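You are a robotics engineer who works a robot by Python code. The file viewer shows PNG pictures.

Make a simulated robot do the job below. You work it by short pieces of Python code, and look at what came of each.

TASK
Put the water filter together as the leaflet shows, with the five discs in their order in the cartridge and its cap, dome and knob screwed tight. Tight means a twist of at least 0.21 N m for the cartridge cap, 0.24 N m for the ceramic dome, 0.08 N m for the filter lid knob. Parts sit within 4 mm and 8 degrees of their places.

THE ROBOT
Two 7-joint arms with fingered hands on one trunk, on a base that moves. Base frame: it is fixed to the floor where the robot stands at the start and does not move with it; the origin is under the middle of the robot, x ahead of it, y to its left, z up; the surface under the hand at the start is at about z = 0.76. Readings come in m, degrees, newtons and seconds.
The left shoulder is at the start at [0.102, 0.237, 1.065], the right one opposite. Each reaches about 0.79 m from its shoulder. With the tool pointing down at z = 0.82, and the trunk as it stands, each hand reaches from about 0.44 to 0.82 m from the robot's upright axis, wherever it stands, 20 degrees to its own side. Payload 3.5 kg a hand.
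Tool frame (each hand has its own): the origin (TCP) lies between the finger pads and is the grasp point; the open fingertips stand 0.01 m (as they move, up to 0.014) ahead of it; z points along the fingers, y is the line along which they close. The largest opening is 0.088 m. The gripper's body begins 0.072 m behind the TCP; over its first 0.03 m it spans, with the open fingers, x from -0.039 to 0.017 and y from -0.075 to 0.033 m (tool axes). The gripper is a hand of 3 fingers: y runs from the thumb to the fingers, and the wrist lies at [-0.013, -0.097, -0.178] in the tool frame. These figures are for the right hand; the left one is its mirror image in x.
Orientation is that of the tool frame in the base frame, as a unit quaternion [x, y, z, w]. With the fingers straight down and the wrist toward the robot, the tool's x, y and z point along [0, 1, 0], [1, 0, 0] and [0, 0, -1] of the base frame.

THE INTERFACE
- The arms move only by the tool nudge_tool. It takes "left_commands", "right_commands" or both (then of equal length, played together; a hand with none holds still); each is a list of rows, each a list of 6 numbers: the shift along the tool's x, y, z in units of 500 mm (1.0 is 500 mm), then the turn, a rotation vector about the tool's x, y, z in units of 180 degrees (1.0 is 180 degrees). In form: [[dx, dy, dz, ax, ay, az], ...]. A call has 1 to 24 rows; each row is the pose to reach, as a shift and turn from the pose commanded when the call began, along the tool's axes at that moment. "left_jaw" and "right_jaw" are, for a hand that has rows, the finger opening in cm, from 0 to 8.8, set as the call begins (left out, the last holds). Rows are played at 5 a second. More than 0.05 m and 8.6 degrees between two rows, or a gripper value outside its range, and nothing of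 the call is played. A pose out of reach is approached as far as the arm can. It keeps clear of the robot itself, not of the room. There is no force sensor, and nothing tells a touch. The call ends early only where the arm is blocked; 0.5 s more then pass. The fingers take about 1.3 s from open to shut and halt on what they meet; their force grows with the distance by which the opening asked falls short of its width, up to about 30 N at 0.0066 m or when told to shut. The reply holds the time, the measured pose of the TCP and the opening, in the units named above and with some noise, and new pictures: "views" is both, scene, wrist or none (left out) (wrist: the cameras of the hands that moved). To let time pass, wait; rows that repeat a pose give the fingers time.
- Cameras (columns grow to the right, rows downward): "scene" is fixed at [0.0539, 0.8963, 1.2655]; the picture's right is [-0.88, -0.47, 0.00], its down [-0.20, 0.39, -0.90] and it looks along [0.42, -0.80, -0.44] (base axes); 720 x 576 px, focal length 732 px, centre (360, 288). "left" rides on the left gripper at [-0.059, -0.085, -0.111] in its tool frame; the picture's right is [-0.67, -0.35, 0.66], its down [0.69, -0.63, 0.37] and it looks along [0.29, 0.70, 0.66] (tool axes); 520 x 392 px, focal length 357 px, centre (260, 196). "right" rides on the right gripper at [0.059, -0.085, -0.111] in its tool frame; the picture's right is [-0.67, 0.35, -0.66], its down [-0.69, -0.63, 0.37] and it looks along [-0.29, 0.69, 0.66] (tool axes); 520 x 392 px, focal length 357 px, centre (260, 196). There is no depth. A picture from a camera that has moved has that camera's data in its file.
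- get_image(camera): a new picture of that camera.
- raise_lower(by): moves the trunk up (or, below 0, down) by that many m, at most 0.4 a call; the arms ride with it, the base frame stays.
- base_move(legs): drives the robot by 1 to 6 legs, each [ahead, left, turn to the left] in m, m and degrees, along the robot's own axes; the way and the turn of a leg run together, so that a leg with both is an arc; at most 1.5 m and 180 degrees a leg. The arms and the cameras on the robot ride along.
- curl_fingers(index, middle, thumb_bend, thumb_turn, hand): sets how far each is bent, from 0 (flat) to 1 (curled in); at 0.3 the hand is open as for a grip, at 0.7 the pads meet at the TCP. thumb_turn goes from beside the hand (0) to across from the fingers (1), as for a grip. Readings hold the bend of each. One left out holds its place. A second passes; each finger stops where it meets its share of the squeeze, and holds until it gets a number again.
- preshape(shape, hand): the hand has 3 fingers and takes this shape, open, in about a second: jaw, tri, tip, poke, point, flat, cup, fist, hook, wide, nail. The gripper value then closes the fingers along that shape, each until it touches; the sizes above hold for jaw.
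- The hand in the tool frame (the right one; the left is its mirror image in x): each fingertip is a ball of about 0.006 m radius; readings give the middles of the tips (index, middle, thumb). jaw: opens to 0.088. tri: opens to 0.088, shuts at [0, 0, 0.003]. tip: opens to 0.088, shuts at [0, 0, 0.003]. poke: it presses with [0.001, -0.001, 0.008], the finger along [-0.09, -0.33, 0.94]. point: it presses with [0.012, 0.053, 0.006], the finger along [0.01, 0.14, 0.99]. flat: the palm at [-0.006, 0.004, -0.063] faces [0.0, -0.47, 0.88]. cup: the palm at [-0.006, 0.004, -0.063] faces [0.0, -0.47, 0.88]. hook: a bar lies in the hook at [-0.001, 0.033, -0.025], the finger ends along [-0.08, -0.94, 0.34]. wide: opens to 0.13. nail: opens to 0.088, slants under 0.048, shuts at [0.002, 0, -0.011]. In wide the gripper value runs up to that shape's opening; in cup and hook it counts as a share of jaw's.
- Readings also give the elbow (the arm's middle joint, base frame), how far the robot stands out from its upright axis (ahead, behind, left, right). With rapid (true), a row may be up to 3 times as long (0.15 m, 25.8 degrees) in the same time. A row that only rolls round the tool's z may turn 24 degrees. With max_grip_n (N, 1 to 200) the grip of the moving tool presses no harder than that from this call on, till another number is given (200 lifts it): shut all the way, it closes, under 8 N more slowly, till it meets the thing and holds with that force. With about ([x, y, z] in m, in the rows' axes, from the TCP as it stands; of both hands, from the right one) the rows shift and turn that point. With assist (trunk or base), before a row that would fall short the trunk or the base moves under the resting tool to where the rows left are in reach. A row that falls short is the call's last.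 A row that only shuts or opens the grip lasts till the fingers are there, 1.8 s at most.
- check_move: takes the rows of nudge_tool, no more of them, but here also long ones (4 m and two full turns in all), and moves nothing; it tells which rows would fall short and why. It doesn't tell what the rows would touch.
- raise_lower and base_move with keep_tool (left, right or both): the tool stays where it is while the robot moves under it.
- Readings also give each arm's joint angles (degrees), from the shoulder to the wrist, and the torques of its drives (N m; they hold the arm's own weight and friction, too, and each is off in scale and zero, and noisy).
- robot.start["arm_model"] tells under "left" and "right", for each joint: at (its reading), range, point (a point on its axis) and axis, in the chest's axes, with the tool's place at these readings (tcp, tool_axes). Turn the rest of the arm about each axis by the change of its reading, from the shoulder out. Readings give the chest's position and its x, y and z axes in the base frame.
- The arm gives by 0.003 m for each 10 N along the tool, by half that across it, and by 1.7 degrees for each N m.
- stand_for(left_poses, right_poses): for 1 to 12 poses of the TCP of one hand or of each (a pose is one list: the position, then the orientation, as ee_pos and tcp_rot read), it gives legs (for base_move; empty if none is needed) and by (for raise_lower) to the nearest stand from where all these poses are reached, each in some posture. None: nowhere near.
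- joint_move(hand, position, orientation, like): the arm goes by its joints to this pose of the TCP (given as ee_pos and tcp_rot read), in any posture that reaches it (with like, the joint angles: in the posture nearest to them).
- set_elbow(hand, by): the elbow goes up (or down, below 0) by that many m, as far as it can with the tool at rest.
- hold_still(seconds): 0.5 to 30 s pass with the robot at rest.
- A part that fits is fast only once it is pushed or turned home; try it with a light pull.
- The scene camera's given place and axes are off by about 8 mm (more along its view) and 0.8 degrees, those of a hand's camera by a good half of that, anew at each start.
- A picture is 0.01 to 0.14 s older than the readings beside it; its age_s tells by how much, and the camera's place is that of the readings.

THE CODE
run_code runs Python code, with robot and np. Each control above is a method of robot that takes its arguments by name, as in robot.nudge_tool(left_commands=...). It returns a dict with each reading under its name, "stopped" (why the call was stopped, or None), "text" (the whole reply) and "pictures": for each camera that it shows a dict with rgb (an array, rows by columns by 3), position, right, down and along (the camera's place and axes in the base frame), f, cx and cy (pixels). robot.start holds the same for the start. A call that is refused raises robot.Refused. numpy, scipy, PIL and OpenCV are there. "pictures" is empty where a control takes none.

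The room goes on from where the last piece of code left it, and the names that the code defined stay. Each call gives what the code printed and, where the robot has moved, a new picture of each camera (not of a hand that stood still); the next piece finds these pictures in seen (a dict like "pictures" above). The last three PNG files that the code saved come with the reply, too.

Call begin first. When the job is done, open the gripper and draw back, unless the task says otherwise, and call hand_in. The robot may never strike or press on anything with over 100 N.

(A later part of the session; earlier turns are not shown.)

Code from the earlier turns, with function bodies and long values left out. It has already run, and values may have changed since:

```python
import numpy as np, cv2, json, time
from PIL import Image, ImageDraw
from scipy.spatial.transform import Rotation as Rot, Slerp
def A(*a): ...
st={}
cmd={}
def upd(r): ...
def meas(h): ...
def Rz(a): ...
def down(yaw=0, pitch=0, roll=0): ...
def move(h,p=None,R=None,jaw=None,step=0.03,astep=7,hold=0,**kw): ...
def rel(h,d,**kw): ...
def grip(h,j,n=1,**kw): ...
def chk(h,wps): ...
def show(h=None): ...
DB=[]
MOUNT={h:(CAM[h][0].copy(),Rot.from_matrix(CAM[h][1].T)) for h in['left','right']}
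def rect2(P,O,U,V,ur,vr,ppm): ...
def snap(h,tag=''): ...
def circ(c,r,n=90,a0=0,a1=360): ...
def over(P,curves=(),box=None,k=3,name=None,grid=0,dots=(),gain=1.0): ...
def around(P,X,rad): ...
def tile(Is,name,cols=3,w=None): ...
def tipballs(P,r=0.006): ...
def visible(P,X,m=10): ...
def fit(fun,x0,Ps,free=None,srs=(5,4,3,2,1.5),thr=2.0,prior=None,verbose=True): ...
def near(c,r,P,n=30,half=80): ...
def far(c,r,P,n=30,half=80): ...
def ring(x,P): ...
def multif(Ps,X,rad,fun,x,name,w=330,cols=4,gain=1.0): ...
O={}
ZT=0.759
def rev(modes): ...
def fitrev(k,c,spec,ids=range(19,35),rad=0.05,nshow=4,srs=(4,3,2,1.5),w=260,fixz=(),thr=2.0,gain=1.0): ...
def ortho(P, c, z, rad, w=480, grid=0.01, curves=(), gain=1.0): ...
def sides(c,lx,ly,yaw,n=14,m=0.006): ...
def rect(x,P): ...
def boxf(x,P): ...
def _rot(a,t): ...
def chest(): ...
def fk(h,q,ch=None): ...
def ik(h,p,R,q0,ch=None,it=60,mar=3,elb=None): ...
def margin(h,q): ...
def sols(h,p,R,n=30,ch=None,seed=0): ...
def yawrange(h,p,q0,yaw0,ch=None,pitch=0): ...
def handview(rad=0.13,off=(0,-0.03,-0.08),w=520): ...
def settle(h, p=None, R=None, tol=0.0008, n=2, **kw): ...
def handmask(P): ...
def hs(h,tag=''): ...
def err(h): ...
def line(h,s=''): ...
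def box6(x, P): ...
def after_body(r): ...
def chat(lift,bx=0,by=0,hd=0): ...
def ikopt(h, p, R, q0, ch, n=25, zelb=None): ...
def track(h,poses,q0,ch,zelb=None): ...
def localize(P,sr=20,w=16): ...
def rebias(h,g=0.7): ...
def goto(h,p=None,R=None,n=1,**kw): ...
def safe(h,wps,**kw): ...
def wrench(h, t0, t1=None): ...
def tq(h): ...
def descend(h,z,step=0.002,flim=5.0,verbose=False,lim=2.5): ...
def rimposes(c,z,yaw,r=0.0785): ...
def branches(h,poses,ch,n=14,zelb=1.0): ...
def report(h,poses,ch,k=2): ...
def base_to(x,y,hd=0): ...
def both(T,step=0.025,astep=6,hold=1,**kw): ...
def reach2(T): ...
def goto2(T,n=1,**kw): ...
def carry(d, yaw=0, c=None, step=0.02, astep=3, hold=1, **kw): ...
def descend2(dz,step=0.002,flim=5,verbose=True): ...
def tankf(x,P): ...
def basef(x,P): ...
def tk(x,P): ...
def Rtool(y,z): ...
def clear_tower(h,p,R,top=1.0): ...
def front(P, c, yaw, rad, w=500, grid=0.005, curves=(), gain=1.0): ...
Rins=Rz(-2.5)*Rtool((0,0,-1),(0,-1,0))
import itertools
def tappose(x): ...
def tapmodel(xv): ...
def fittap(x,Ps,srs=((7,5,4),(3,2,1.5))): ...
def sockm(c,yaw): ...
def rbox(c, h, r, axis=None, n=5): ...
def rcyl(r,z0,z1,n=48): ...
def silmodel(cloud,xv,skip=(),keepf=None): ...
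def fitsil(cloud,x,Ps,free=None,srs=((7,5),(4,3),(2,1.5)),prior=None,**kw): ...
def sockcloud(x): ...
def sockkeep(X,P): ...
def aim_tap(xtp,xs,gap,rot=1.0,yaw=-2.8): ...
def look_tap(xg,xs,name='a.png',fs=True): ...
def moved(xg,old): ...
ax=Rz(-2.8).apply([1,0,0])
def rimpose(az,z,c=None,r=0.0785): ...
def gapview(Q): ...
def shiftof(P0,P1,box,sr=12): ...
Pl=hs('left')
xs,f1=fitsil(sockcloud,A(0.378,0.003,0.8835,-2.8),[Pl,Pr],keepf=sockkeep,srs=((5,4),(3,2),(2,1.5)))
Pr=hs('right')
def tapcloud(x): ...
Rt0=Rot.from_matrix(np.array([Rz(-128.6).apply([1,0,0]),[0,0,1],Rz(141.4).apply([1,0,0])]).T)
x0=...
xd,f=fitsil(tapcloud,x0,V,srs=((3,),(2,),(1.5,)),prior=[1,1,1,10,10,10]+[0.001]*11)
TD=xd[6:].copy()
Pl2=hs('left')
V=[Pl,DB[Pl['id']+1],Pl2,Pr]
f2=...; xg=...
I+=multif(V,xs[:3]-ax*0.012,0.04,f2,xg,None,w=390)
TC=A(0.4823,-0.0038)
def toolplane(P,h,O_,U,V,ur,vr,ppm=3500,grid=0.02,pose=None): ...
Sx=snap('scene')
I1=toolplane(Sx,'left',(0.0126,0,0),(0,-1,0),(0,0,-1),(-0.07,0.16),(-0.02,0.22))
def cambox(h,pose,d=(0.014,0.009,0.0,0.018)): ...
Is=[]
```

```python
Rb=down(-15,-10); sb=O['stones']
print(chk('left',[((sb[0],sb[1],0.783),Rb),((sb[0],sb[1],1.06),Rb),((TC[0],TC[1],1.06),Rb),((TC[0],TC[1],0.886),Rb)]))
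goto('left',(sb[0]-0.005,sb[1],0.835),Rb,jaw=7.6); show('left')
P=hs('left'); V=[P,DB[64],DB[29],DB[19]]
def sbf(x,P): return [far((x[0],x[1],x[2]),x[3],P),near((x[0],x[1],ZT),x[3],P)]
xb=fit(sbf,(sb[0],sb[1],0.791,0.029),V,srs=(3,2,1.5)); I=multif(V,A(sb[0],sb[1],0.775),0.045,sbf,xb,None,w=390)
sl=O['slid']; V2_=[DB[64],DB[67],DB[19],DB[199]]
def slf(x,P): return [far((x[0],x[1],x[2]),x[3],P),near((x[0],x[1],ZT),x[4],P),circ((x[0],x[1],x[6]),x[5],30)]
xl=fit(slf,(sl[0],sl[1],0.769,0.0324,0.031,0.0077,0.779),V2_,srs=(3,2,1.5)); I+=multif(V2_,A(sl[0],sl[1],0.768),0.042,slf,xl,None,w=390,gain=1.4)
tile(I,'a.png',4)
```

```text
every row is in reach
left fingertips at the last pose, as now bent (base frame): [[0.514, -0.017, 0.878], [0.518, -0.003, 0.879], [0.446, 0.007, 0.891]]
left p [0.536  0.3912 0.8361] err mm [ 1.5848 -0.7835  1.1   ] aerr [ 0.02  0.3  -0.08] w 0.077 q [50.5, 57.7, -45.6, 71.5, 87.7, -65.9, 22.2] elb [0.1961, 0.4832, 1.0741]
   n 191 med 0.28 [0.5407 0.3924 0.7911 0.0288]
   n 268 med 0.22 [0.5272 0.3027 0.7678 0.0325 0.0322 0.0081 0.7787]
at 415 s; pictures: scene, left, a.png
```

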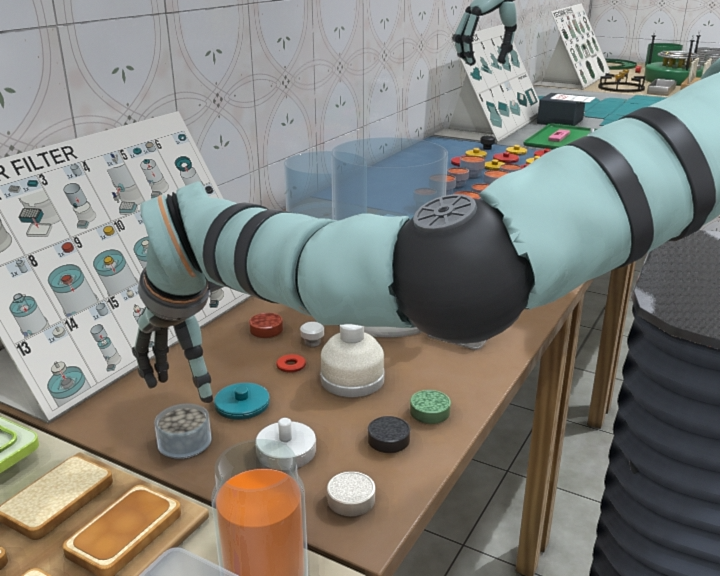

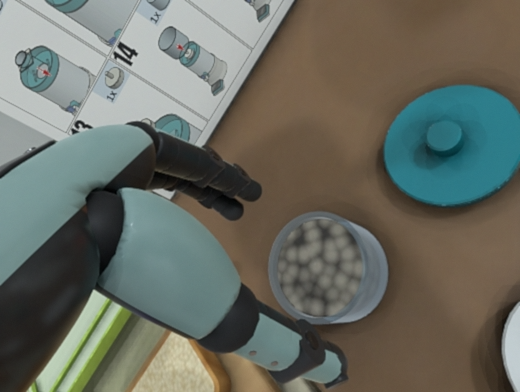

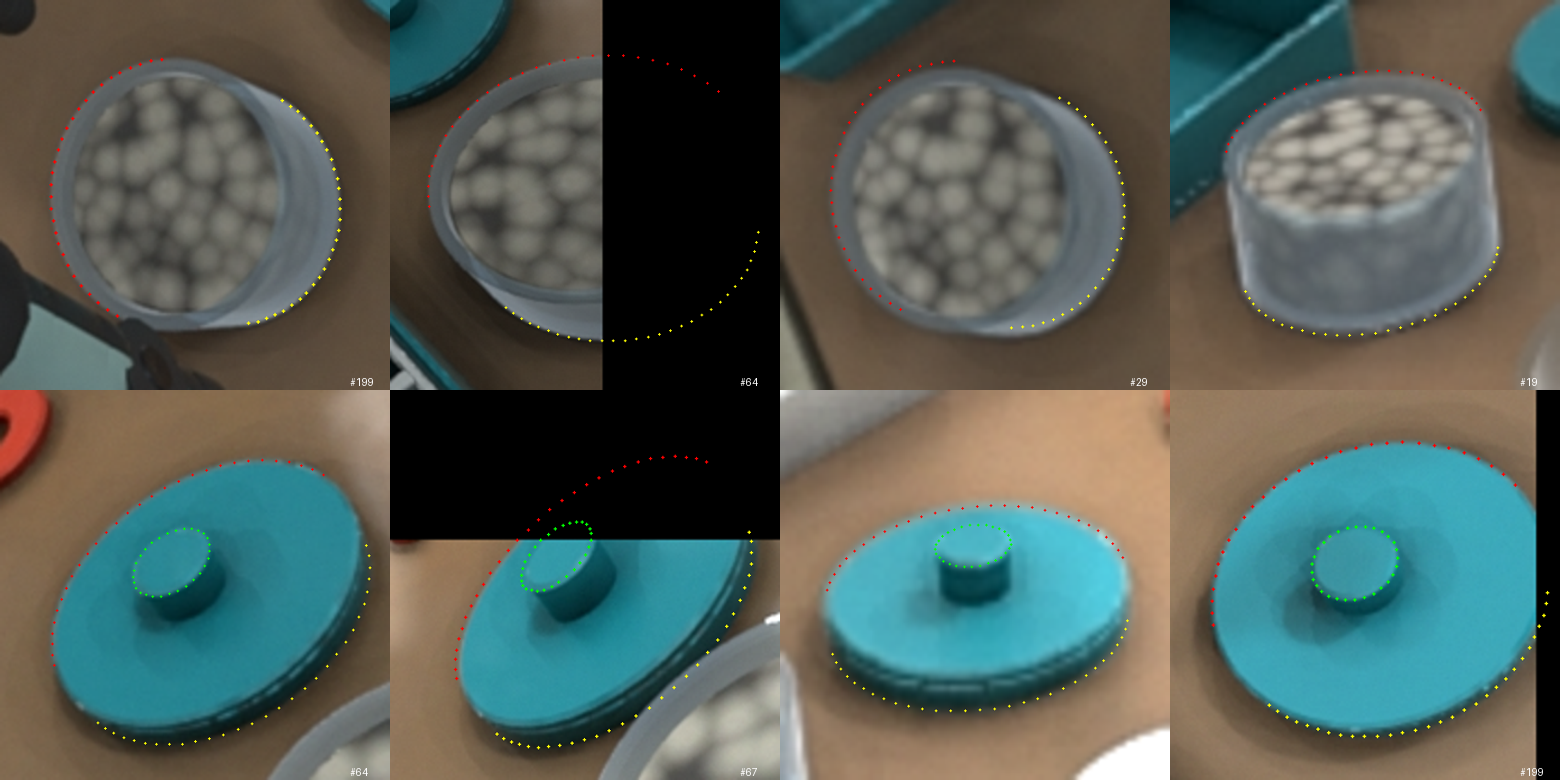

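```python
cb=A(0.5405,0.3924,0.780); gp=cb-Rb.apply([0.001,0,0.003])
goto('left',gp+A(0,0,0.03),Rb,jaw=7.4,step=0.012); print(st['left_fingertips'])
ok=descend('left',gp[2],step=0.005,verbose=True)
if ok:
    grip('left',0,3,max_grip_n=15); line('left'); print(st['left_fingertips']); Pa=hs('left')
    rel('left',(0,0,0.04),step=0.008,hold=2); line('left'); print(st['left_fingertips']); Pb=hs('left'); Sx=snap('scene')
    def cyl5(x,P,r=0.029,h=0.032):
        Rm=Rot.from_rotvec(np.radians([x[3],x[4],0])); c=A(x[:3]); cam=Rm.inv().apply(P['position']-c); Q={'position':cam}
        return [c+Rm.apply(far((0,0,0),r,Q,half=110)),c+Rm.apply(near((0,0,-h),r,Q))]
    xh=fit(cyl5,(0.5405,0.3924,0.831,0,0),[Pb,Sx],srs=(5,3,2,1.5),prior=[1,1,1,3,3])
    tile([over(Pa,cyl5((0.5405,0.3924,0.791,0,0),Pa),(160,130,420,390),2)]+multif([Pb,Sx],xh[:3],0.05,cyl5,xh,None,w=520),'a.png',3)
    p,R=meas('left'); print('top centre minus TCP',xh[:3]-p)
```

```text
[[-0.0041, 0.0428, 0.0038], [0.0087, 0.0427, 0.0031], [-0.0006, -0.0441, 0.0034]]
  z 0.8080 e [1.1 0.9 0.3] a [-0.14 -0.41  0.08] F [-0. -0. -0.] T [-0. -0. -0.] w 0.0763
  z 0.8030 e [ 0.8 -0.9 -0.6] a [-0.14 -0.41  0.08] F [ 0.8 -0.1  0.3] T [-0.01  0.22 -0.03] w 0.0763
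  z 0.7980 e [ 2.3 -0.4  0.3] a [-0.14 -0.41  0.08] F [ 0.5 -0.2 -0.3] T [0.08 0.06 0.07] w 0.0763
  z 0.7930 e [1.7 0.9 0.1] a [-0.14 -0.41  0.08] F [-8.1 -0.9  2.3] T [ 0.33 -1.56  0.4 ] w 0.0763
  z 0.7880 e [ 1.2  0.2 -0.7] a [-0.14 -0.41  0.08] F [-0.4 -0.2  0.8] T [0.07 0.01 0.05] w 0.0763
  z 0.7830 e [ 0.5  0.  -0.2] a [-0.14 -0.41  0.08] F [0.3 0.1 0.2] T [ 0.    0.04 -0.  ] w 0.0763
 l cmd [0.5407 0.3913 0.783 ] e [0.3 0.2 0.1] a [-0.14 -0.41  0.08] w 0.0562 tq [14.36, 5.86, 6.79, 2.15, 0.02, 0.23, -0.05]
[[-0.0049, 0.0299, 0.0027], [0.0089, 0.0297, 0.0034], [-0.0001, -0.0364, 0.003]]
 l cmd [0.5407 0.3913 0.823 ] e [ 0.5  0.5 -2.2] a [-0.14 -0.41  0.08] w 0.0512 tq [14.61, 6.35, 7.91, 2.43, 0.04, 0.19, -0.03]
[[-0.0059, 0.0286, 0.003], [0.0093, 0.0273, 0.0032], [-0.0001, -0.0364, 0.003]]
   n 86 med 0.17 [ 0.5389  0.3929  0.8315 -0.3171  3.5998]
top centre minus TCP [-0.0023  0.0011  0.0107]
at 424 s; pictures: scene, left, a.png
```

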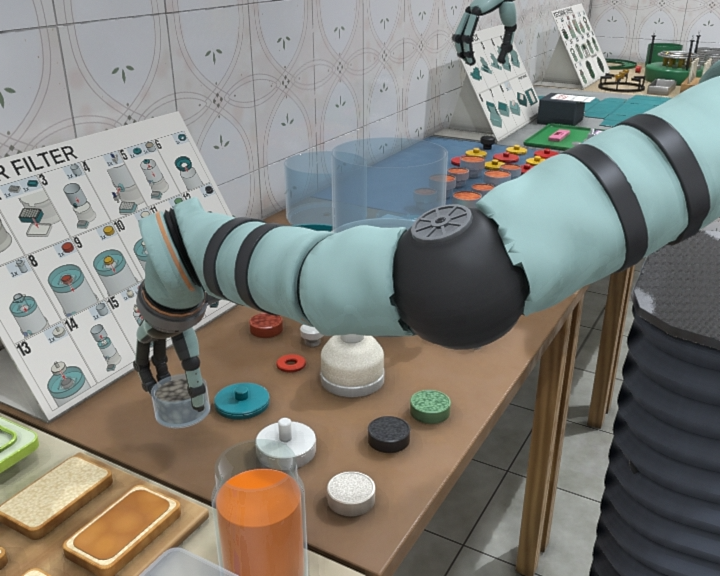

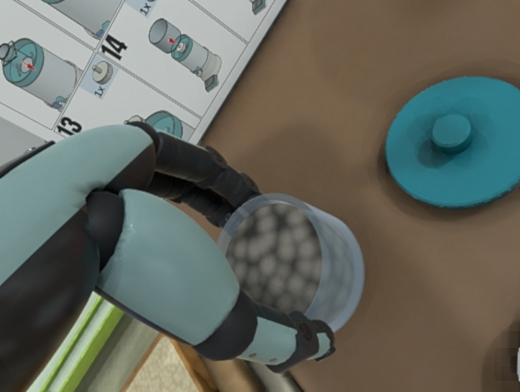

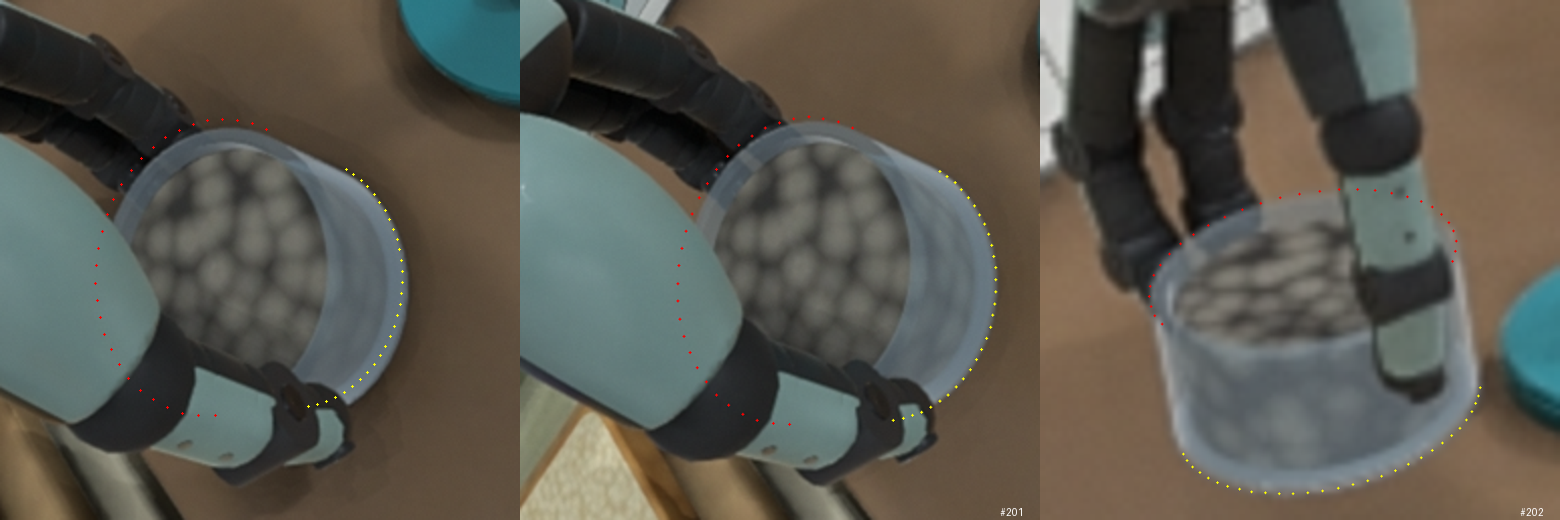

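```python
off=xh[:3]-meas('left')[0]; boff=off+Rot.from_rotvec(np.radians([xh[3],xh[4],0])).apply([0,0,-0.032]); print('bottom offset',boff)
tp=A(TC[0],TC[1],0)-boff*[1,1,0]
safe('left',[((0.52,0.36,1.06),Rb),((tp[0],tp[1],1.06),Rb)],step=0.025); rebias('left')
goto('left',(tp[0],tp[1],0.98),Rb,step=0.02); goto('left',(tp[0],tp[1],0.915),Rb,step=0.012); show('left'); print(st['left_fingertips'])
Pl=hs('left'); Pr=hs('right'); Sx=snap('scene')
p=meas('left')[0]; xh=fit(cyl5,np.r_[p+off,xh[3:]],[Pl,Sx,Pr],srs=(4,3,2,1.5),prior=[1,1,1,3,3])
print('bottom centre',xh[:3]+Rot.from_rotvec(np.radians([xh[3],xh[4],0])).apply([0,0,-0.032]))
def ringf(x,P): return [near((x[0],x[1],0.862),0.0342,P,half=100)]
tile([over(P,cyl5(xh,P)+[circ((*TC,0.8675),0.0342)],around(P,(*TC,0.89),0.06),4).resize((520,520),Image.LANCZOS) for P in(Pl,Pr,Sx)],'a.png',3)
```

```text
bottom offset [-0.0043  0.0009 -0.0212]
left p [ 0.4863 -0.0048  0.915 ] err mm [-0.3493 -0.0605  0.    ] aerr [ 0.14 -0.2   0.06] w 0.0507 q [81.5, 24.1, -69.8, 81.6, 80.3, -89.3, 86.8] elb [0.3068, 0.2888, 1.1202]
[[-0.0049, 0.0288, 0.002], [0.0093, 0.0273, 0.0032], [-0.0005, -0.0367, 0.0027]]
   n 125 med 0.19 [ 0.4842 -0.0031  0.9246 -1.3381  3.0599]
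bottom centre [ 0.4824 -0.0039  0.8927]
at 435 s; pictures: scene, left, a.png
```

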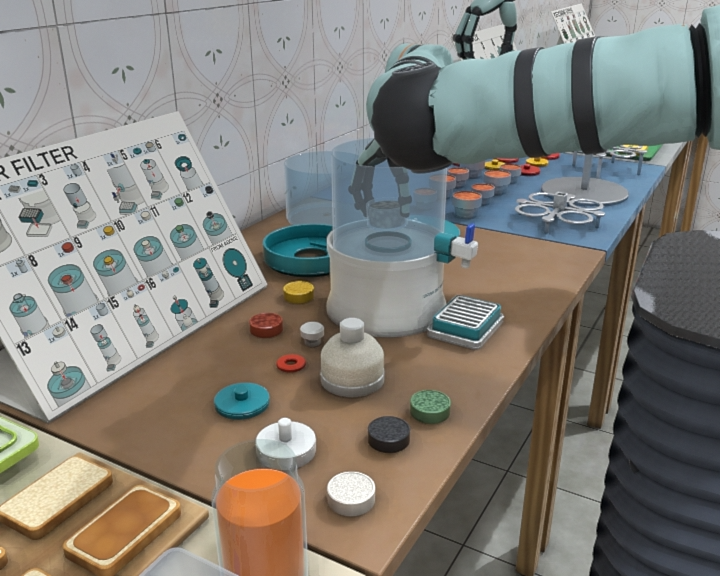

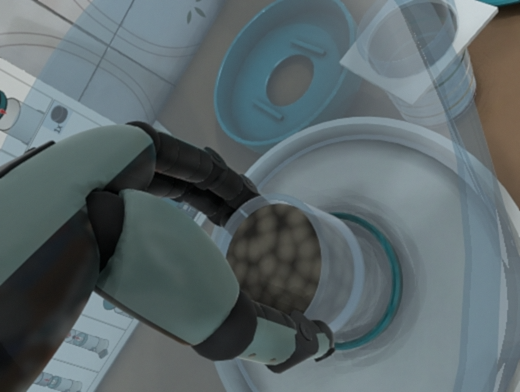

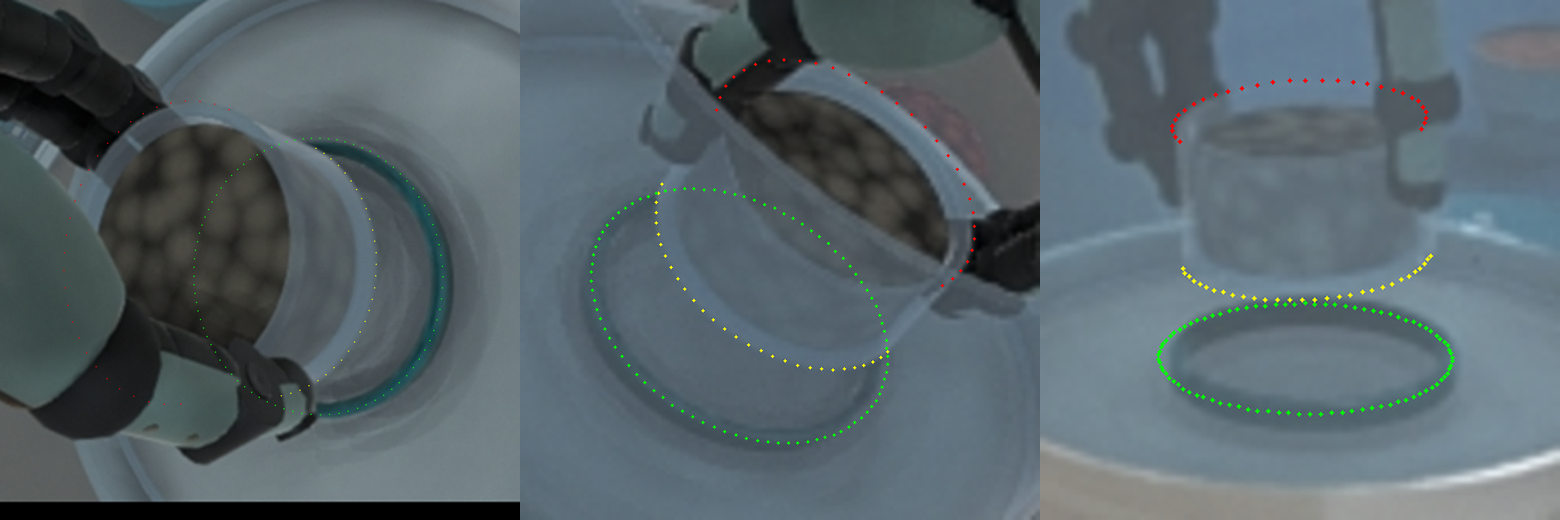

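```python
ok=descend('left',0.893,step=0.004,verbose=True)
Pl=hs('left'); Pr=hs('right'); Sx=snap('scene')
p=meas('left')[0]; xh=fit(cyl5,np.r_[xh[:2],xh[2]-0.022,xh[3:]],[Pl,Sx,Pr],srs=(4,3,2,1.5),prior=[1,1,1,2,2])
bc=xh[:3]+Rot.from_rotvec(np.radians([xh[3],xh[4],0])).apply([0,0,-0.032]); print('bottom centre',bc)
B,c=cambox('left',meas('left')); print('lens',c,np.hypot(*(c[:2]-TC)))
tile([ortho(Pl,TC,0.8675,0.05,w=520,curves=[circ((*TC,0),0.0342),circ((*TC,0),0.031)]),ortho(Pr,TC,0.8675,0.05,w=520,curves=[circ((*TC,0),0.0342),circ((*TC,0),0.031)]),over(Pr,[circ((*TC,0.9997),0.08)],(0,0,260,260),2)],'a.png',3)
```

```text
z 0.9110 e [0.1 1.2 0.8] a [ 0.14 -0.2   0.06] F [-0. -0. -0.] T [-0. -0. -0.] w 0.0505
  z 0.9070 e [ 1.3 -0.1  0.7] a [ 0.14 -0.2   0.06] F [ 0.9 -0.9  1.1] T [0.27 0.31 0.04] w 0.0497
  z 0.9030 e [ 0.6  0.1 -0.6] a [ 0.14 -0.2   0.06] F [-1.6  1.5  0.6] T [-0.27 -0.22 -0.03] w 0.0508
  z 0.8990 e [ 0.2  1.  -1. ] a [ 0.05 -0.27  0.06] F [-0.  -1.1 -0.3] T [ 0.19 -0.02  0.1 ] w 0.0509
  z 0.8950 e [0.8 0.3 0.9] a [ 0.05 -0.27  0.06] F [ 2.5 -2.4  0.6] T [0.52 0.59 0.08] w 0.051
  z 0.8930 e [1.4 0.3 0.1] a [ 0.14 -0.2   0.06] F [-0.1  0.9  0. ] T [-0.13  0.   -0.04] w 0.051
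   n 131 med 0.29 [ 0.4854 -0.0027  0.9021 -0.9685  2.2193]
bottom centre [ 0.4842 -0.0032  0.8701]
lens [ 0.4104 -0.0436  1.0166] 0.08219489328526426
at 439 s; pictures: scene, left, a.png
```

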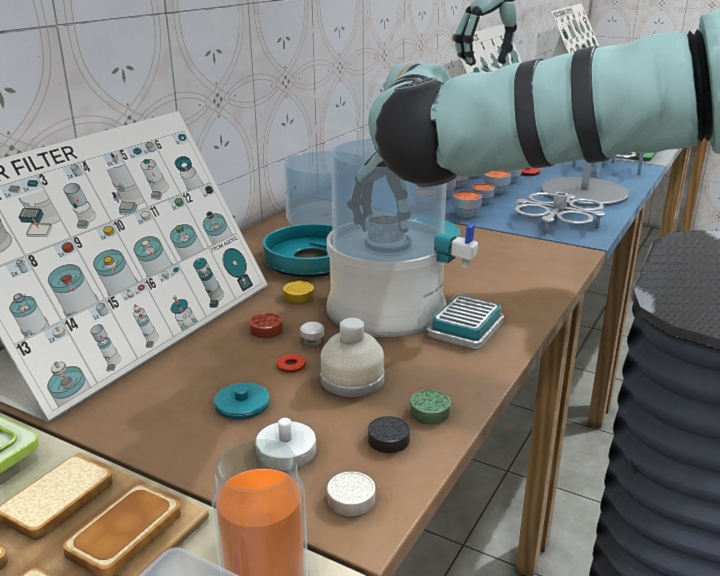

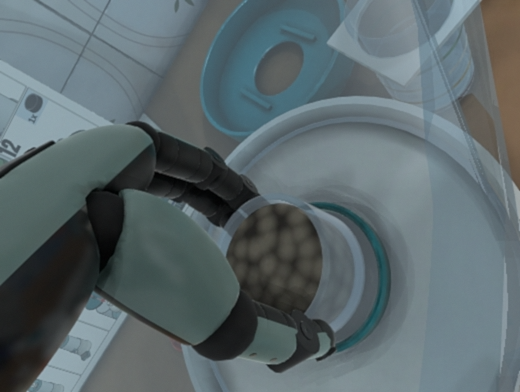

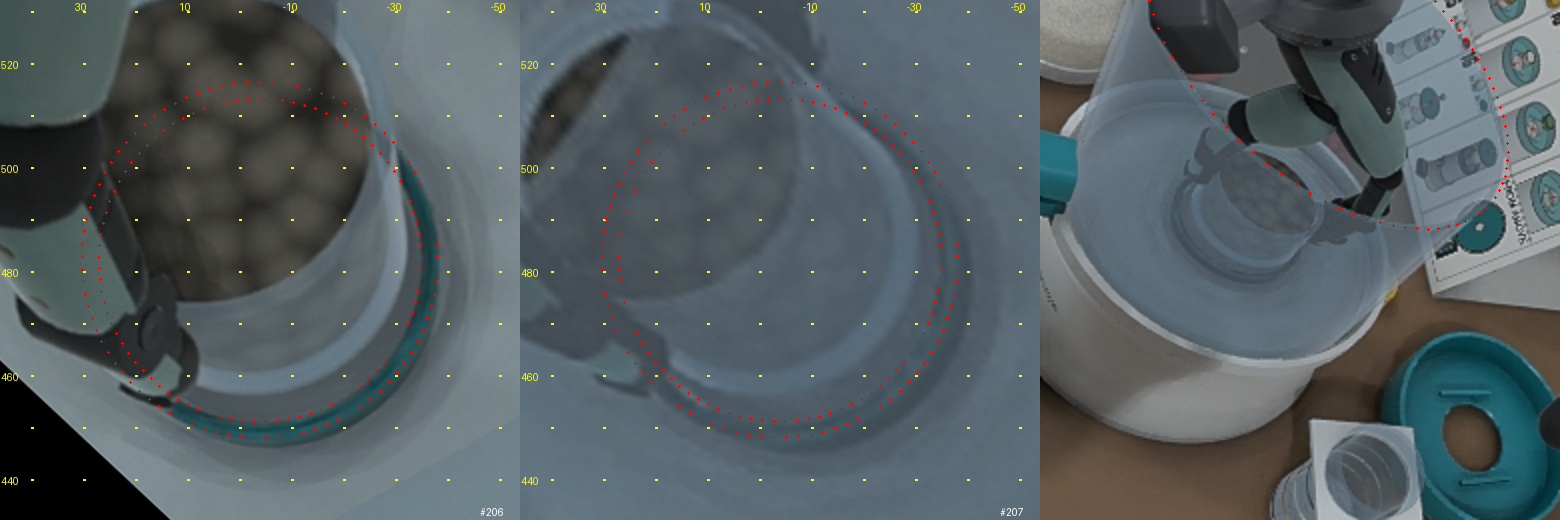

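```python
rel('left',(-0.0017,0,0),hold=1,quiet=True)
ok=descend('left',0.8845,step=0.0015,verbose=True,flim=4)
Pa=hs('left')
grip('left',7.2,3,quiet=True); rel('left',(0,0,0.04),step=0.008,hold=1,quiet=True)
Pl=hs('left'); Pr=hs('right'); Sx=snap('scene')
xh=fit(cyl5,(*TC,0.894,0,0),[Pl,Sx,Pr],srs=(4,3,2,1.5),prior=[1,1,1,2,2])
tile([over(P,cyl5(xh,P)+[circ((*TC,0.8675),0.0342)],around(P,(*TC,0.88),0.05),4).resize((520,520),Image.LANCZOS) for P in(Pl,Pr,Sx)],'a.png',3)
```

```text
z 0.8915 e [ 1.1  0.2 -0.6] a [ 0.14 -0.2   0.06] F [-0. -0. -0.] T [-0. -0. -0.] w 0.0512
  z 0.8900 e [ 1.1 -0.8  0.1] a [ 0.14 -0.2   0.06] F [-1.2  2.   0.4] T [-0.4  -0.24 -0.1 ] w 0.0512
  z 0.8885 e [ 0.4 -0.2 -0.2] a [ 0.14 -0.2   0.06] F [-3.5  3.3 -0.2] T [-0.63 -0.73 -0.05] w 0.0512
  z 0.8870 e [ 1.5 -0.2  0.1] a [ 0.05 -0.27  0.06] F [ 2.4 -2.8 -0. ] T [0.52 0.43 0.15] w 0.0512
  z 0.8855 e [ 1.1 -0.3  1.2] a [ 0.1  -0.36 -0.1 ] F [-0.1 -0.4  4.7] T [ 0.05  0.17 -0.04] w 0.0515
CONTACT z 0.8855 meas [ 0.486  -0.005   0.8867] e [ 1.1 -0.3  1.2] a [ 0.1  -0.36 -0.1 ] F [-0.1 -0.4  4.7] T [ 0.05  0.17 -0.04]
   n 146 med 0.44 [ 0.4831 -0.0044  0.8923  1.8666 -1.3556]
at 446 s; pictures: scene, left, a.png
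```

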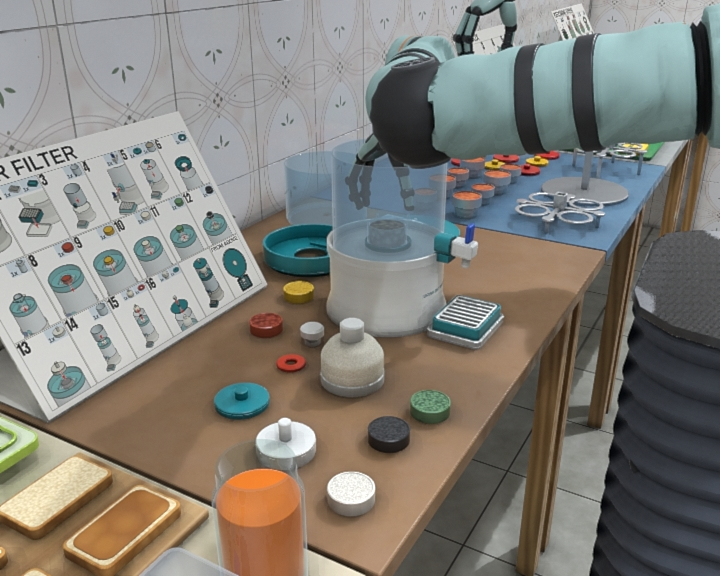

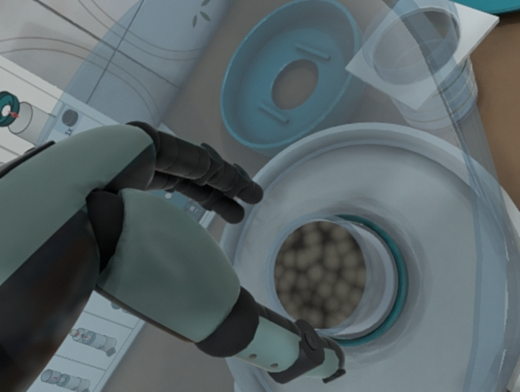

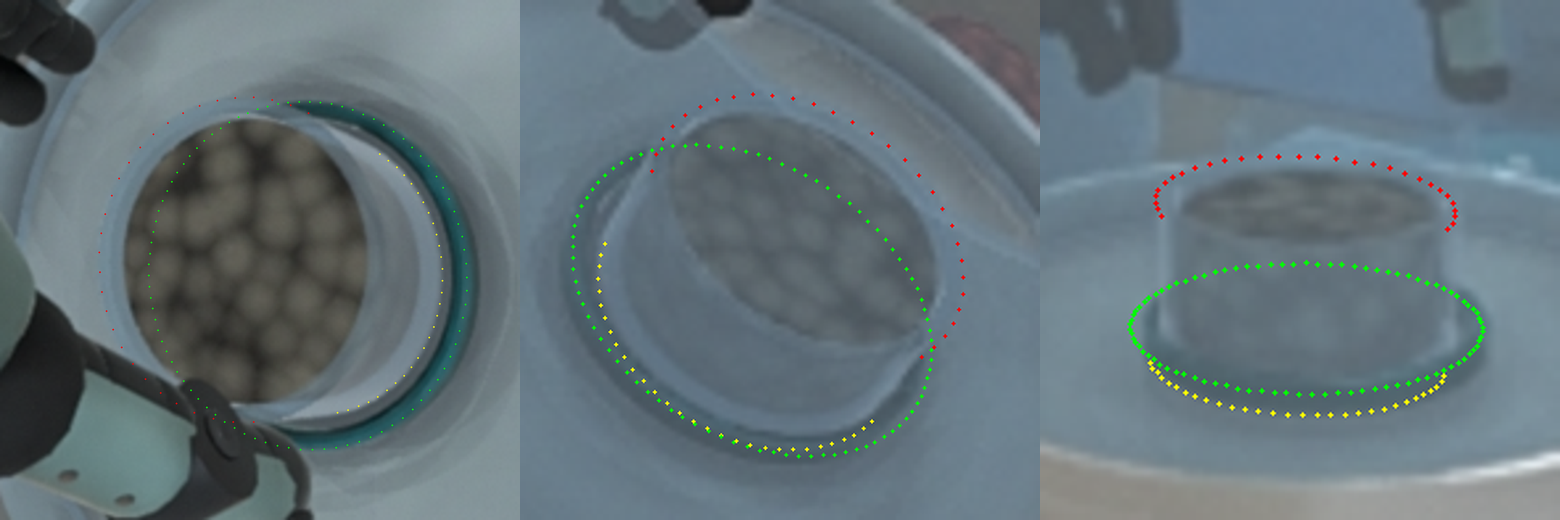

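```python
def stf(x,P): return [far((x[0],x[1],x[2]),x[3],P,half=150)]
xs_=fit(stf,(0.483,-0.004,0.888,0.026),[Pl,Pr,Sx],srs=(4,3,2,1.5))
xs2=fit(cyl5,(0.483,-0.004,0.894,0,0),[Pl],free=[0,1],srs=(3,2,1.5))
rel('left',(0,0,0.13),step=0.02,quiet=True)
Rn=down(-15,-5); cn=A(0.5265,0.3030,0.7755)
safe('left',[((0.52,0.28,1.05),Rn),((cn[0],cn[1],0.90),Rn)],jaw=3.4); goto('left',(cn[0],cn[1],0.815),Rn); show('left'); print(st['left_fingertips'])
P=hs('left'); xl=fit(slf,xl,[P],free=[0,1],srs=(3,2,1.5)); over(P,slf(xl,P)+tipballs(P),(200,130,500,390),3,'a.png');
```

```text
n 67 med 0.21 [ 0.4819 -0.0041  0.8909  0.0257]
   n 47 med 0.27 [ 0.4831 -0.0037  0.894   0.      0.    ]
left p [0.5277 0.3041 0.8144] err mm [ 1.2  1.1 -0.6] aerr [-0.07  0.16 -0.2 ] w 0.0321 q [49.7, 53.9, -51.3, 82.4, 72.0, -59.8, 39.6] elb [0.201, 0.4725, 1.0532]
[[-0.0055, 0.0235, 0.0028], [0.0088, 0.0231, 0.003], [-0.0001, -0.0233, 0.0026]]
   n 71 med 0.15 [0.5268 0.3038 0.7678 0.0325 0.0322 0.0081 0.7787]
at 453 s; pictures: scene, left, a.png
```

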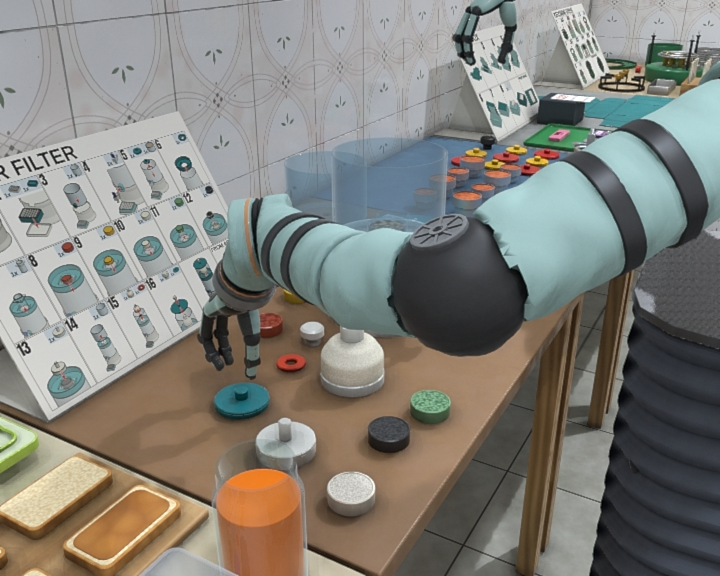

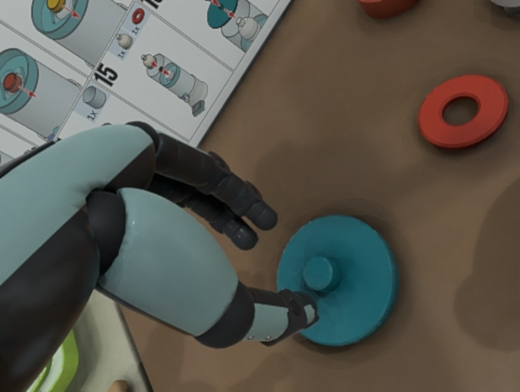

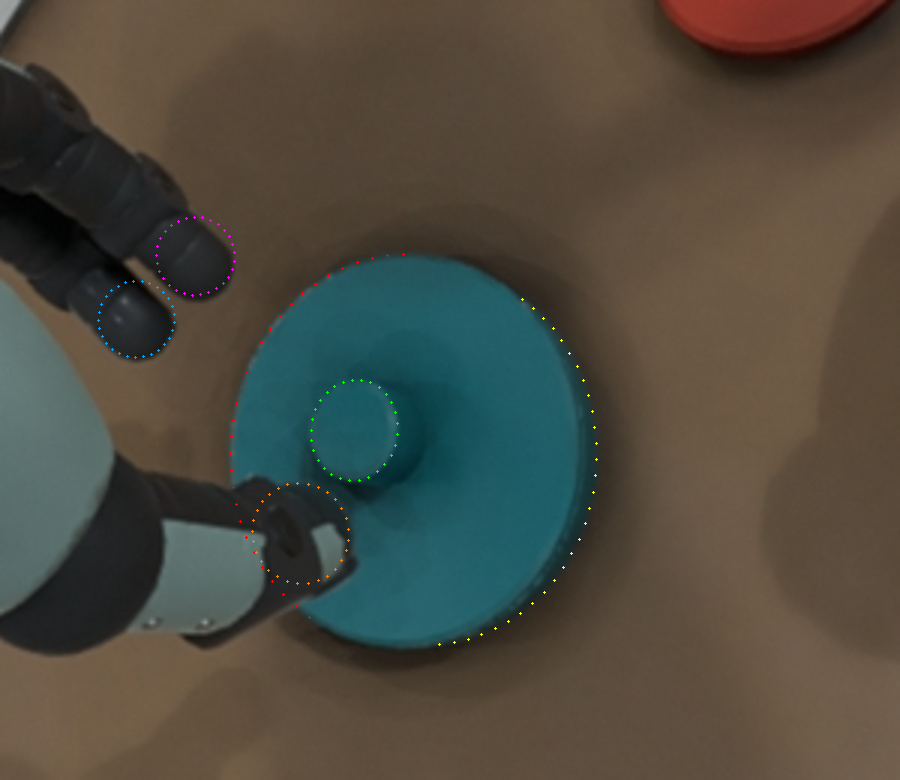

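```python
Rn=down(-15,-2); cn=A(0.5268,0.3035,0.775); gp=cn-Rn.apply([0.001,-0.0005,0.003])
goto('left',gp+A(0,0,0.012),Rn,jaw=2.6,step=0.012,n=2)
ok=descend('left',0.775,step=0.0015,verbose=True,flim=2.5)
z=meas('left')[0][2]; 
if not ok: rel('left',(0,0,0.0012),quiet=True,hold=1)
grip('left',0,3,max_grip_n=12); line('left'); print(st['left_fingertips']); Pa=hs('left')
rel('left',(0,0,0.04),step=0.008,hold=2); line('left'); print(st['left_fingertips']); Pb=hs('left'); Sx=snap('scene')
def mkcyl(r,h,nub=None):
    def f(x,P):
        Rm=Rot.from_rotvec(np.radians([x[3],x[4],0])); c=A(x[:3]); Q={'position':Rm.inv().apply(P['position']-c)}
        out=[c+Rm.apply(far((0,0,0),r,Q,half=100)),c+Rm.apply(near((0,0,-h),r,Q))]
        if nub: out.append(c+Rm.apply(circ((0,0,nub[1]),nub[0],30)))
        return out
    return f
lidf=mkcyl(0.0324,0.009,(0.008,0.0107))
xh=fit(lidf,(0.5268,0.3035,0.808,0,0),[Pb,Sx],srs=(5,3,2,1.5),prior=[1,1,1,3,3])
tile([over(Pa,lidf((0.5268,0.3035,0.768,0,0),Pa),(160,130,420,390),2)]+multif([Pb,Sx],xh[:3],0.05,lidf,xh,None,w=520),'a.png',3)
print('top centre minus TCP',xh[:3]-meas('left')[0])
```

```text
z 0.7885 e [-0.3  0.  -0.4] a [-0.01  0.04  0.37] F [-0. -0. -0.] T [-0. -0. -0.] w 0.0238
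  z 0.7870 e [-0.  -1.1 -1.2] a [-0.01  0.04  0.37] F [ 1.4  0.4 -0.5] T [-0.14  0.3  -0.16] w 0.0238
  z 0.7855 e [ 1.8  1.1 -1.4] a [-0.01  0.04  0.37] F [ 0.7  0.2 -0.2] T [-0.05  0.13 -0.06] w 0.0238
  z 0.7840 e [ 0.8  0.9 -2.5] a [-0.01  0.04  0.37] F [-1.5  1.   0.9] T [-0.19 -0.15 -0.11] w 0.0238
  z 0.7825 e [ 0.9  1.  -1. ] a [-0.01  0.04  0.37] F [-2.6  0.4  1.2] T [-0.02 -0.42  0.07] w 0.0238
  z 0.7810 e [ 0.8  2.2 -0.4] a [ 0.04 -0.21  0.3 ] F [-2.  -0.4  6.7] T [ 0.26 -0.03  0.2 ] w 0.0239
CONTACT z 0.7810 meas [0.5279 0.3046 0.7806] e [ 0.8  2.2 -0.4] a [ 0.04 -0.21  0.3 ] F [-2.  -0.4  6.7] T [ 0.26 -0.03  0.2 ]
 l cmd [0.5271 0.3024 0.7822] e [ 0.5  2.4 -1.5] a [ 0.04 -0.21  0.3 ] w 0.0075 tq [11.91, 4.83, 6.12, 2.14, -0.04, -0.04, -0.05]
[[-0.0045, 0.0083, 0.0042], [0.0088, 0.0041, 0.0035], [0.0002, -0.0176, 0.0034]]
 l cmd [0.5271 0.3024 0.8222] e [ 0.7  1.2 -1.8] a [-0.1  -0.03  0.21] w 0.0055 tq [13.72, 5.05, 7.97, 2.41, -0.12, 0.16, -0.03]
[[-0.0076, 0.0061, 0.0049], [0.0106, 0.003, 0.0029], [-0.0002, -0.015, 0.0022]]
   n 104 med 0.36 [0.5253 0.3029 0.8081 5.5007 3.5532]
top centre minus TCP [-0.0025 -0.0007 -0.0123]
at 463 s; pictures: scene, left, a.png
```

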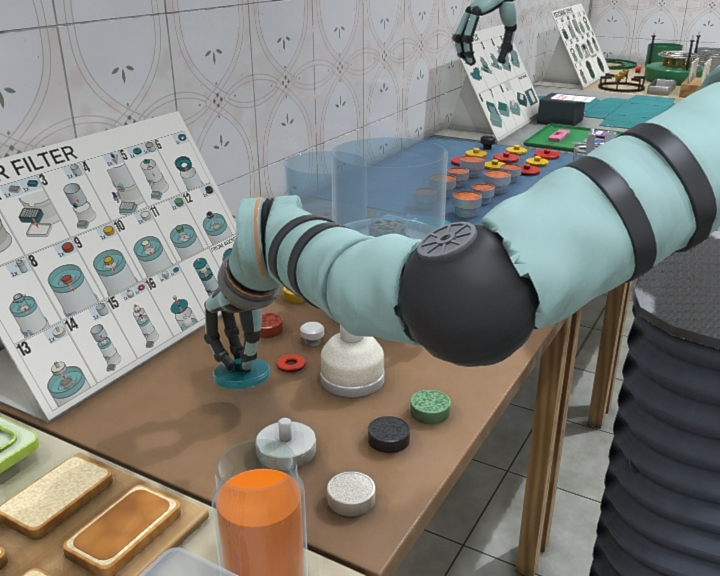

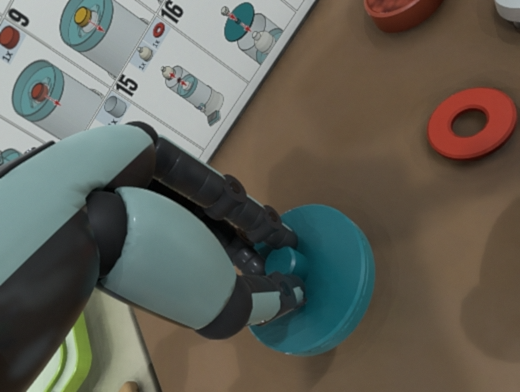

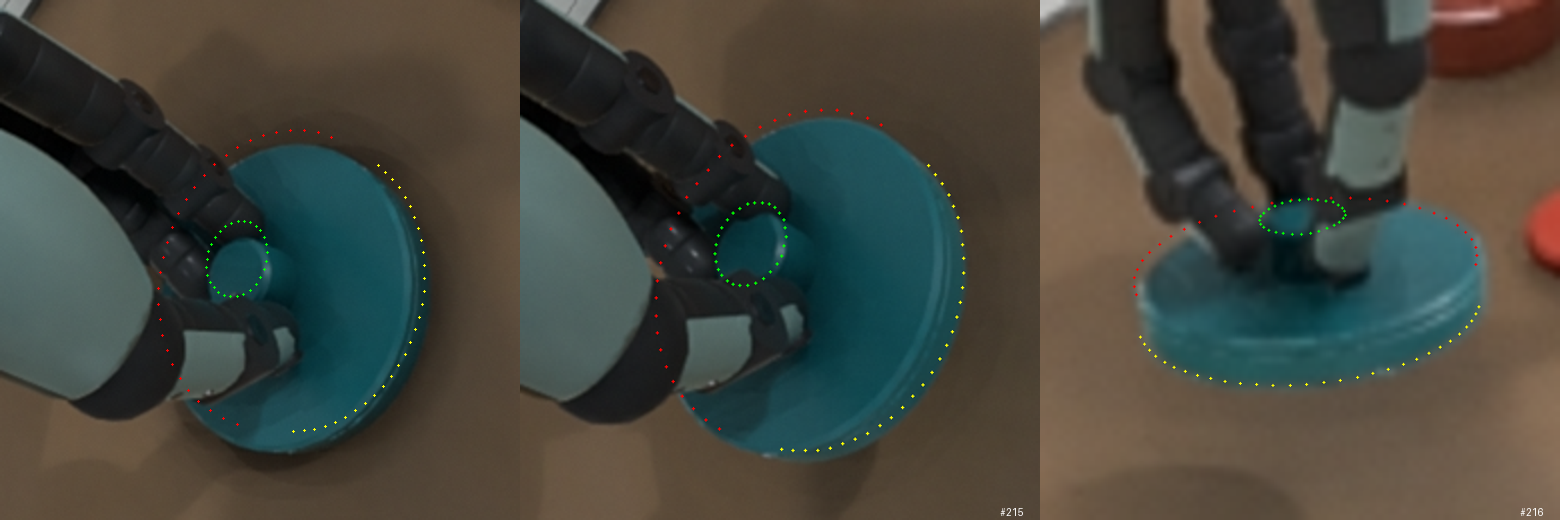

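```python
def pose5(x): return A(x[:3]),Rot.from_rotvec(np.radians([x[3],x[4],0]))
def moved5(x,old,new):
    c,Rm=pose5(x); dR=new[1]*old[1].inv(); n=(dR*Rm).apply([0,0,1]); return np.r_[new[0]+dR.apply(c-old[0]),np.degrees(-n[1]),np.degrees(n[0])]
def aim5(h,x,target,frac=1.0,pt=(0,0,0)):
    # pose of the hand that puts the point pt of the held thing on target and levels it
    c,Rm=pose5(x); dR=Rot.from_rotvec(-Rm.as_rotvec()*frac); p,R=meas(h); q=c+Rm.apply(pt)
    pc,Rc=cmd[h]; return A(target)+dR.apply(p-q)+(pc-p),dR*Rc
BOX=A(0.4826,-0.0039,0.894)
old=meas('left'); p,R=aim5('left',xh,BOX+A(0,0,0.02),0.5,(0,0,-0.009))
safe('left',[((0.52,0.28,1.06),Rn),((p[0],p[1],1.06),R)],step=0.025); rebias('left')
goto('left',(p[0],p[1],0.98),R,step=0.02); goto('left',p,R,step=0.012); show('left'); print(st['left_fingertips'])
Pl=hs('left'); Pr=hs('right'); Sx=snap('scene')
xh=fit(lidf,moved5(xh,old,meas('left')),[Pl,Sx,Pr],srs=(5,4,3,2,1.5),prior=[1,1,1,3,3]); c,Rm=pose5(xh); print('skirt centre',c+Rm.apply([0,0,-0.009]))
tile([over(P,lidf(xh,P)+[circ(BOX,0.029)],around(P,BOX+A(0,0,0.012),0.05),4).resize((520,520),Image.LANCZOS) for P in(Pl,Pr,Sx)],'a.png',3)
```

```text
left p [ 0.4844 -0.0048  0.9389] err mm [ 0.0959 -0.5685  1.8196] aerr [-0.29 -0.07 -0.  ] w 0.0049 q [77.9, 28.3, -67.0, 93.0, 68.4, -88.1, 93.2] elb [0.3023, 0.3142, 1.1096]
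[[-0.006, 0.0062, 0.0039], [0.0079, 0.0034, 0.0011], [0.0001, -0.014, 0.001]]
   n 183 med 0.31 [ 0.4821 -0.004   0.9252  1.6718  2.6188]
skirt centre [ 0.4816 -0.0037  0.9162]
at 472 s; pictures: scene, left, a.png
```

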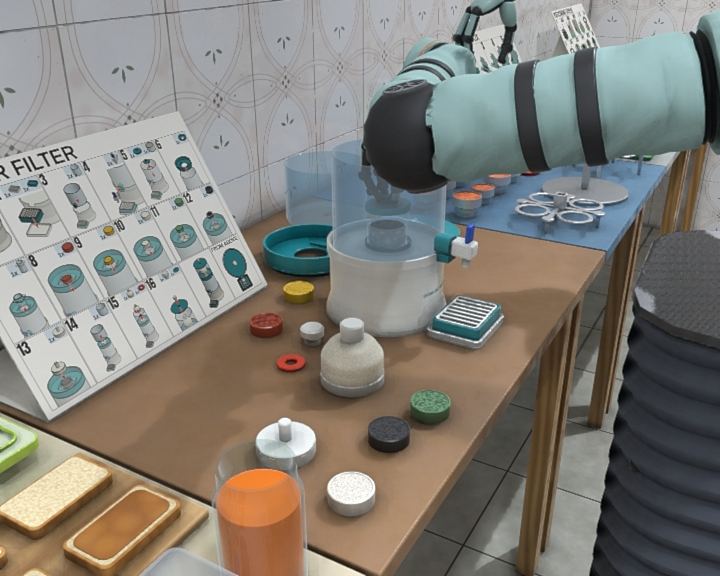

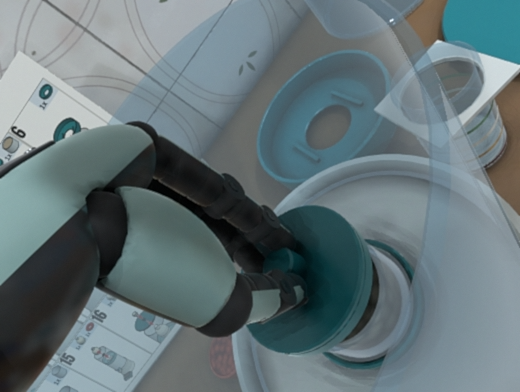

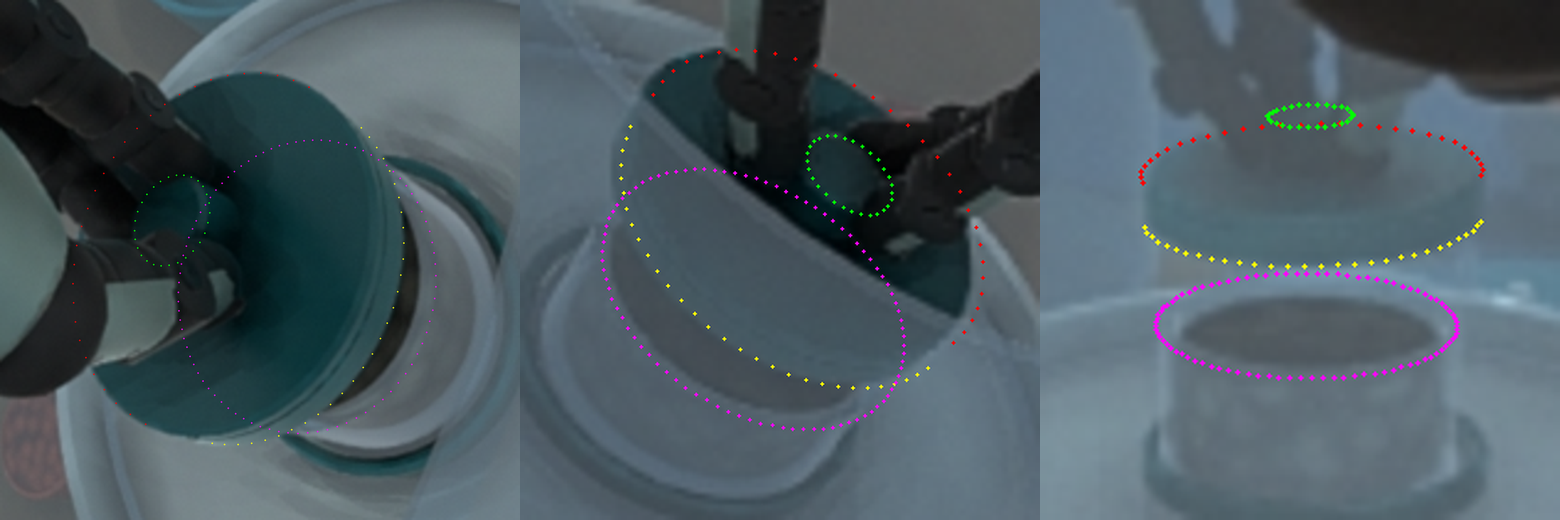

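```python
old=meas('left'); p,R=aim5('left',xh,BOX+A(0,0,0.005),0.6,(0,0,-0.009)); move('left',p,R,step=0.006,hold=2,quiet=True); show('left')
Pl=hs('left'); Pr=hs('right'); Sx=snap('scene')
xh=fit(lidf,moved5(xh,old,meas('left')),[Pl,Sx],srs=(3,2,1.5),prior=[1,1,1,1,1]); c,Rm=pose5(xh); sc=c+Rm.apply([0,0,-0.009]); print('skirt centre',sc)
d=(BOX-sc)*[1,1,0]; print(d); rel('left',np.clip(d,-0.0015,0.0015),hold=1,quiet=True); z0=cmd['left'][0][2]-(sc[2]-0.894); print('entry z',z0,'seat z',z0-0.006)
ok=descend('left',z0-0.009,step=0.0012,verbose=True,flim=6)
Pl=hs('left'); Pr=hs('right'); Sx=snap('scene')
xh=fit(lidf,(BOX[0],BOX[1],0.898,0,0),[Pl,Sx],srs=(4,3,2,1.5),prior=[1,1,1,2,2])
tile([over(P,lidf(xh,P),around(P,BOX,0.05),4).resize((520,520),Image.LANCZOS) for P in(Pl,Pr,Sx)],'a.png',3)
```

```text
left p [ 0.4852 -0.0053  0.921 ] err mm [ 0.5587 -1.2771  1.0729] aerr [ 0.04  0.12 -0.14] w 0.0049 q [75.6, 28.1, -67.9, 93.5, 63.7, -85.8, 93.7] elb [0.3004, 0.3183, 1.0984]
   n 119 med 0.33 [ 0.4829 -0.0046  0.9079  0.9142  2.18  ]
skirt centre [ 0.4825 -0.0045  0.8989]
[ 0.0001  0.0006 -0.    ]
entry z 0.914991152537848 seat z 0.908991152537848
  z 0.9187 e [0.5 0.5 1.4] a [ 0.04  0.12 -0.14] F [-0. -0. -0.] T [-0. -0. -0.] w 0.0049
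  z 0.9175 e [ 0.2 -0.1  2.2] a [ 0.04  0.12 -0.14] F [-0.3 -0.   0.3] T [ 0.02 -0.05  0.07] w 0.0049
  z 0.9163 e [-0.5 -0.   1.9] a [ 0.04  0.12 -0.14] F [-0.2  0.6  0.6] T [-0.11 -0.   -0.11] w 0.0049
  z 0.9151 e [-0.8  1.   2.1] a [ 0.04  0.12 -0.14] F [-0.2  0.2  0.1] T [-0.02 -0.02  0.02] w 0.0049
  z 0.9139 e [-0.   0.7  1.7] a [-0.05  0.05  0.02] F [ 0.7 -0.5  1.3] T [0.11 0.14 0.02] w 0.0049
  z 0.9127 e [-0.1  0.5  3. ] a [ 0.04  0.12 -0.14] F [-1.   0.2  0.4] T [ 0.01 -0.07  0.08] w 0.0049
CONTACT z 0.9127 meas [ 0.4846 -0.003   0.9157] e [-0.1  0.5  3. ] a [ 0.04  0.12 -0.14] F [-1.   0.2  0.4] T [ 0.01 -0.07  0.08]
   n 109 med 0.28 [ 0.4818 -0.0027  0.9021 -0.2276  0.9163]
at 477 s; pictures: scene, left, a.png
```

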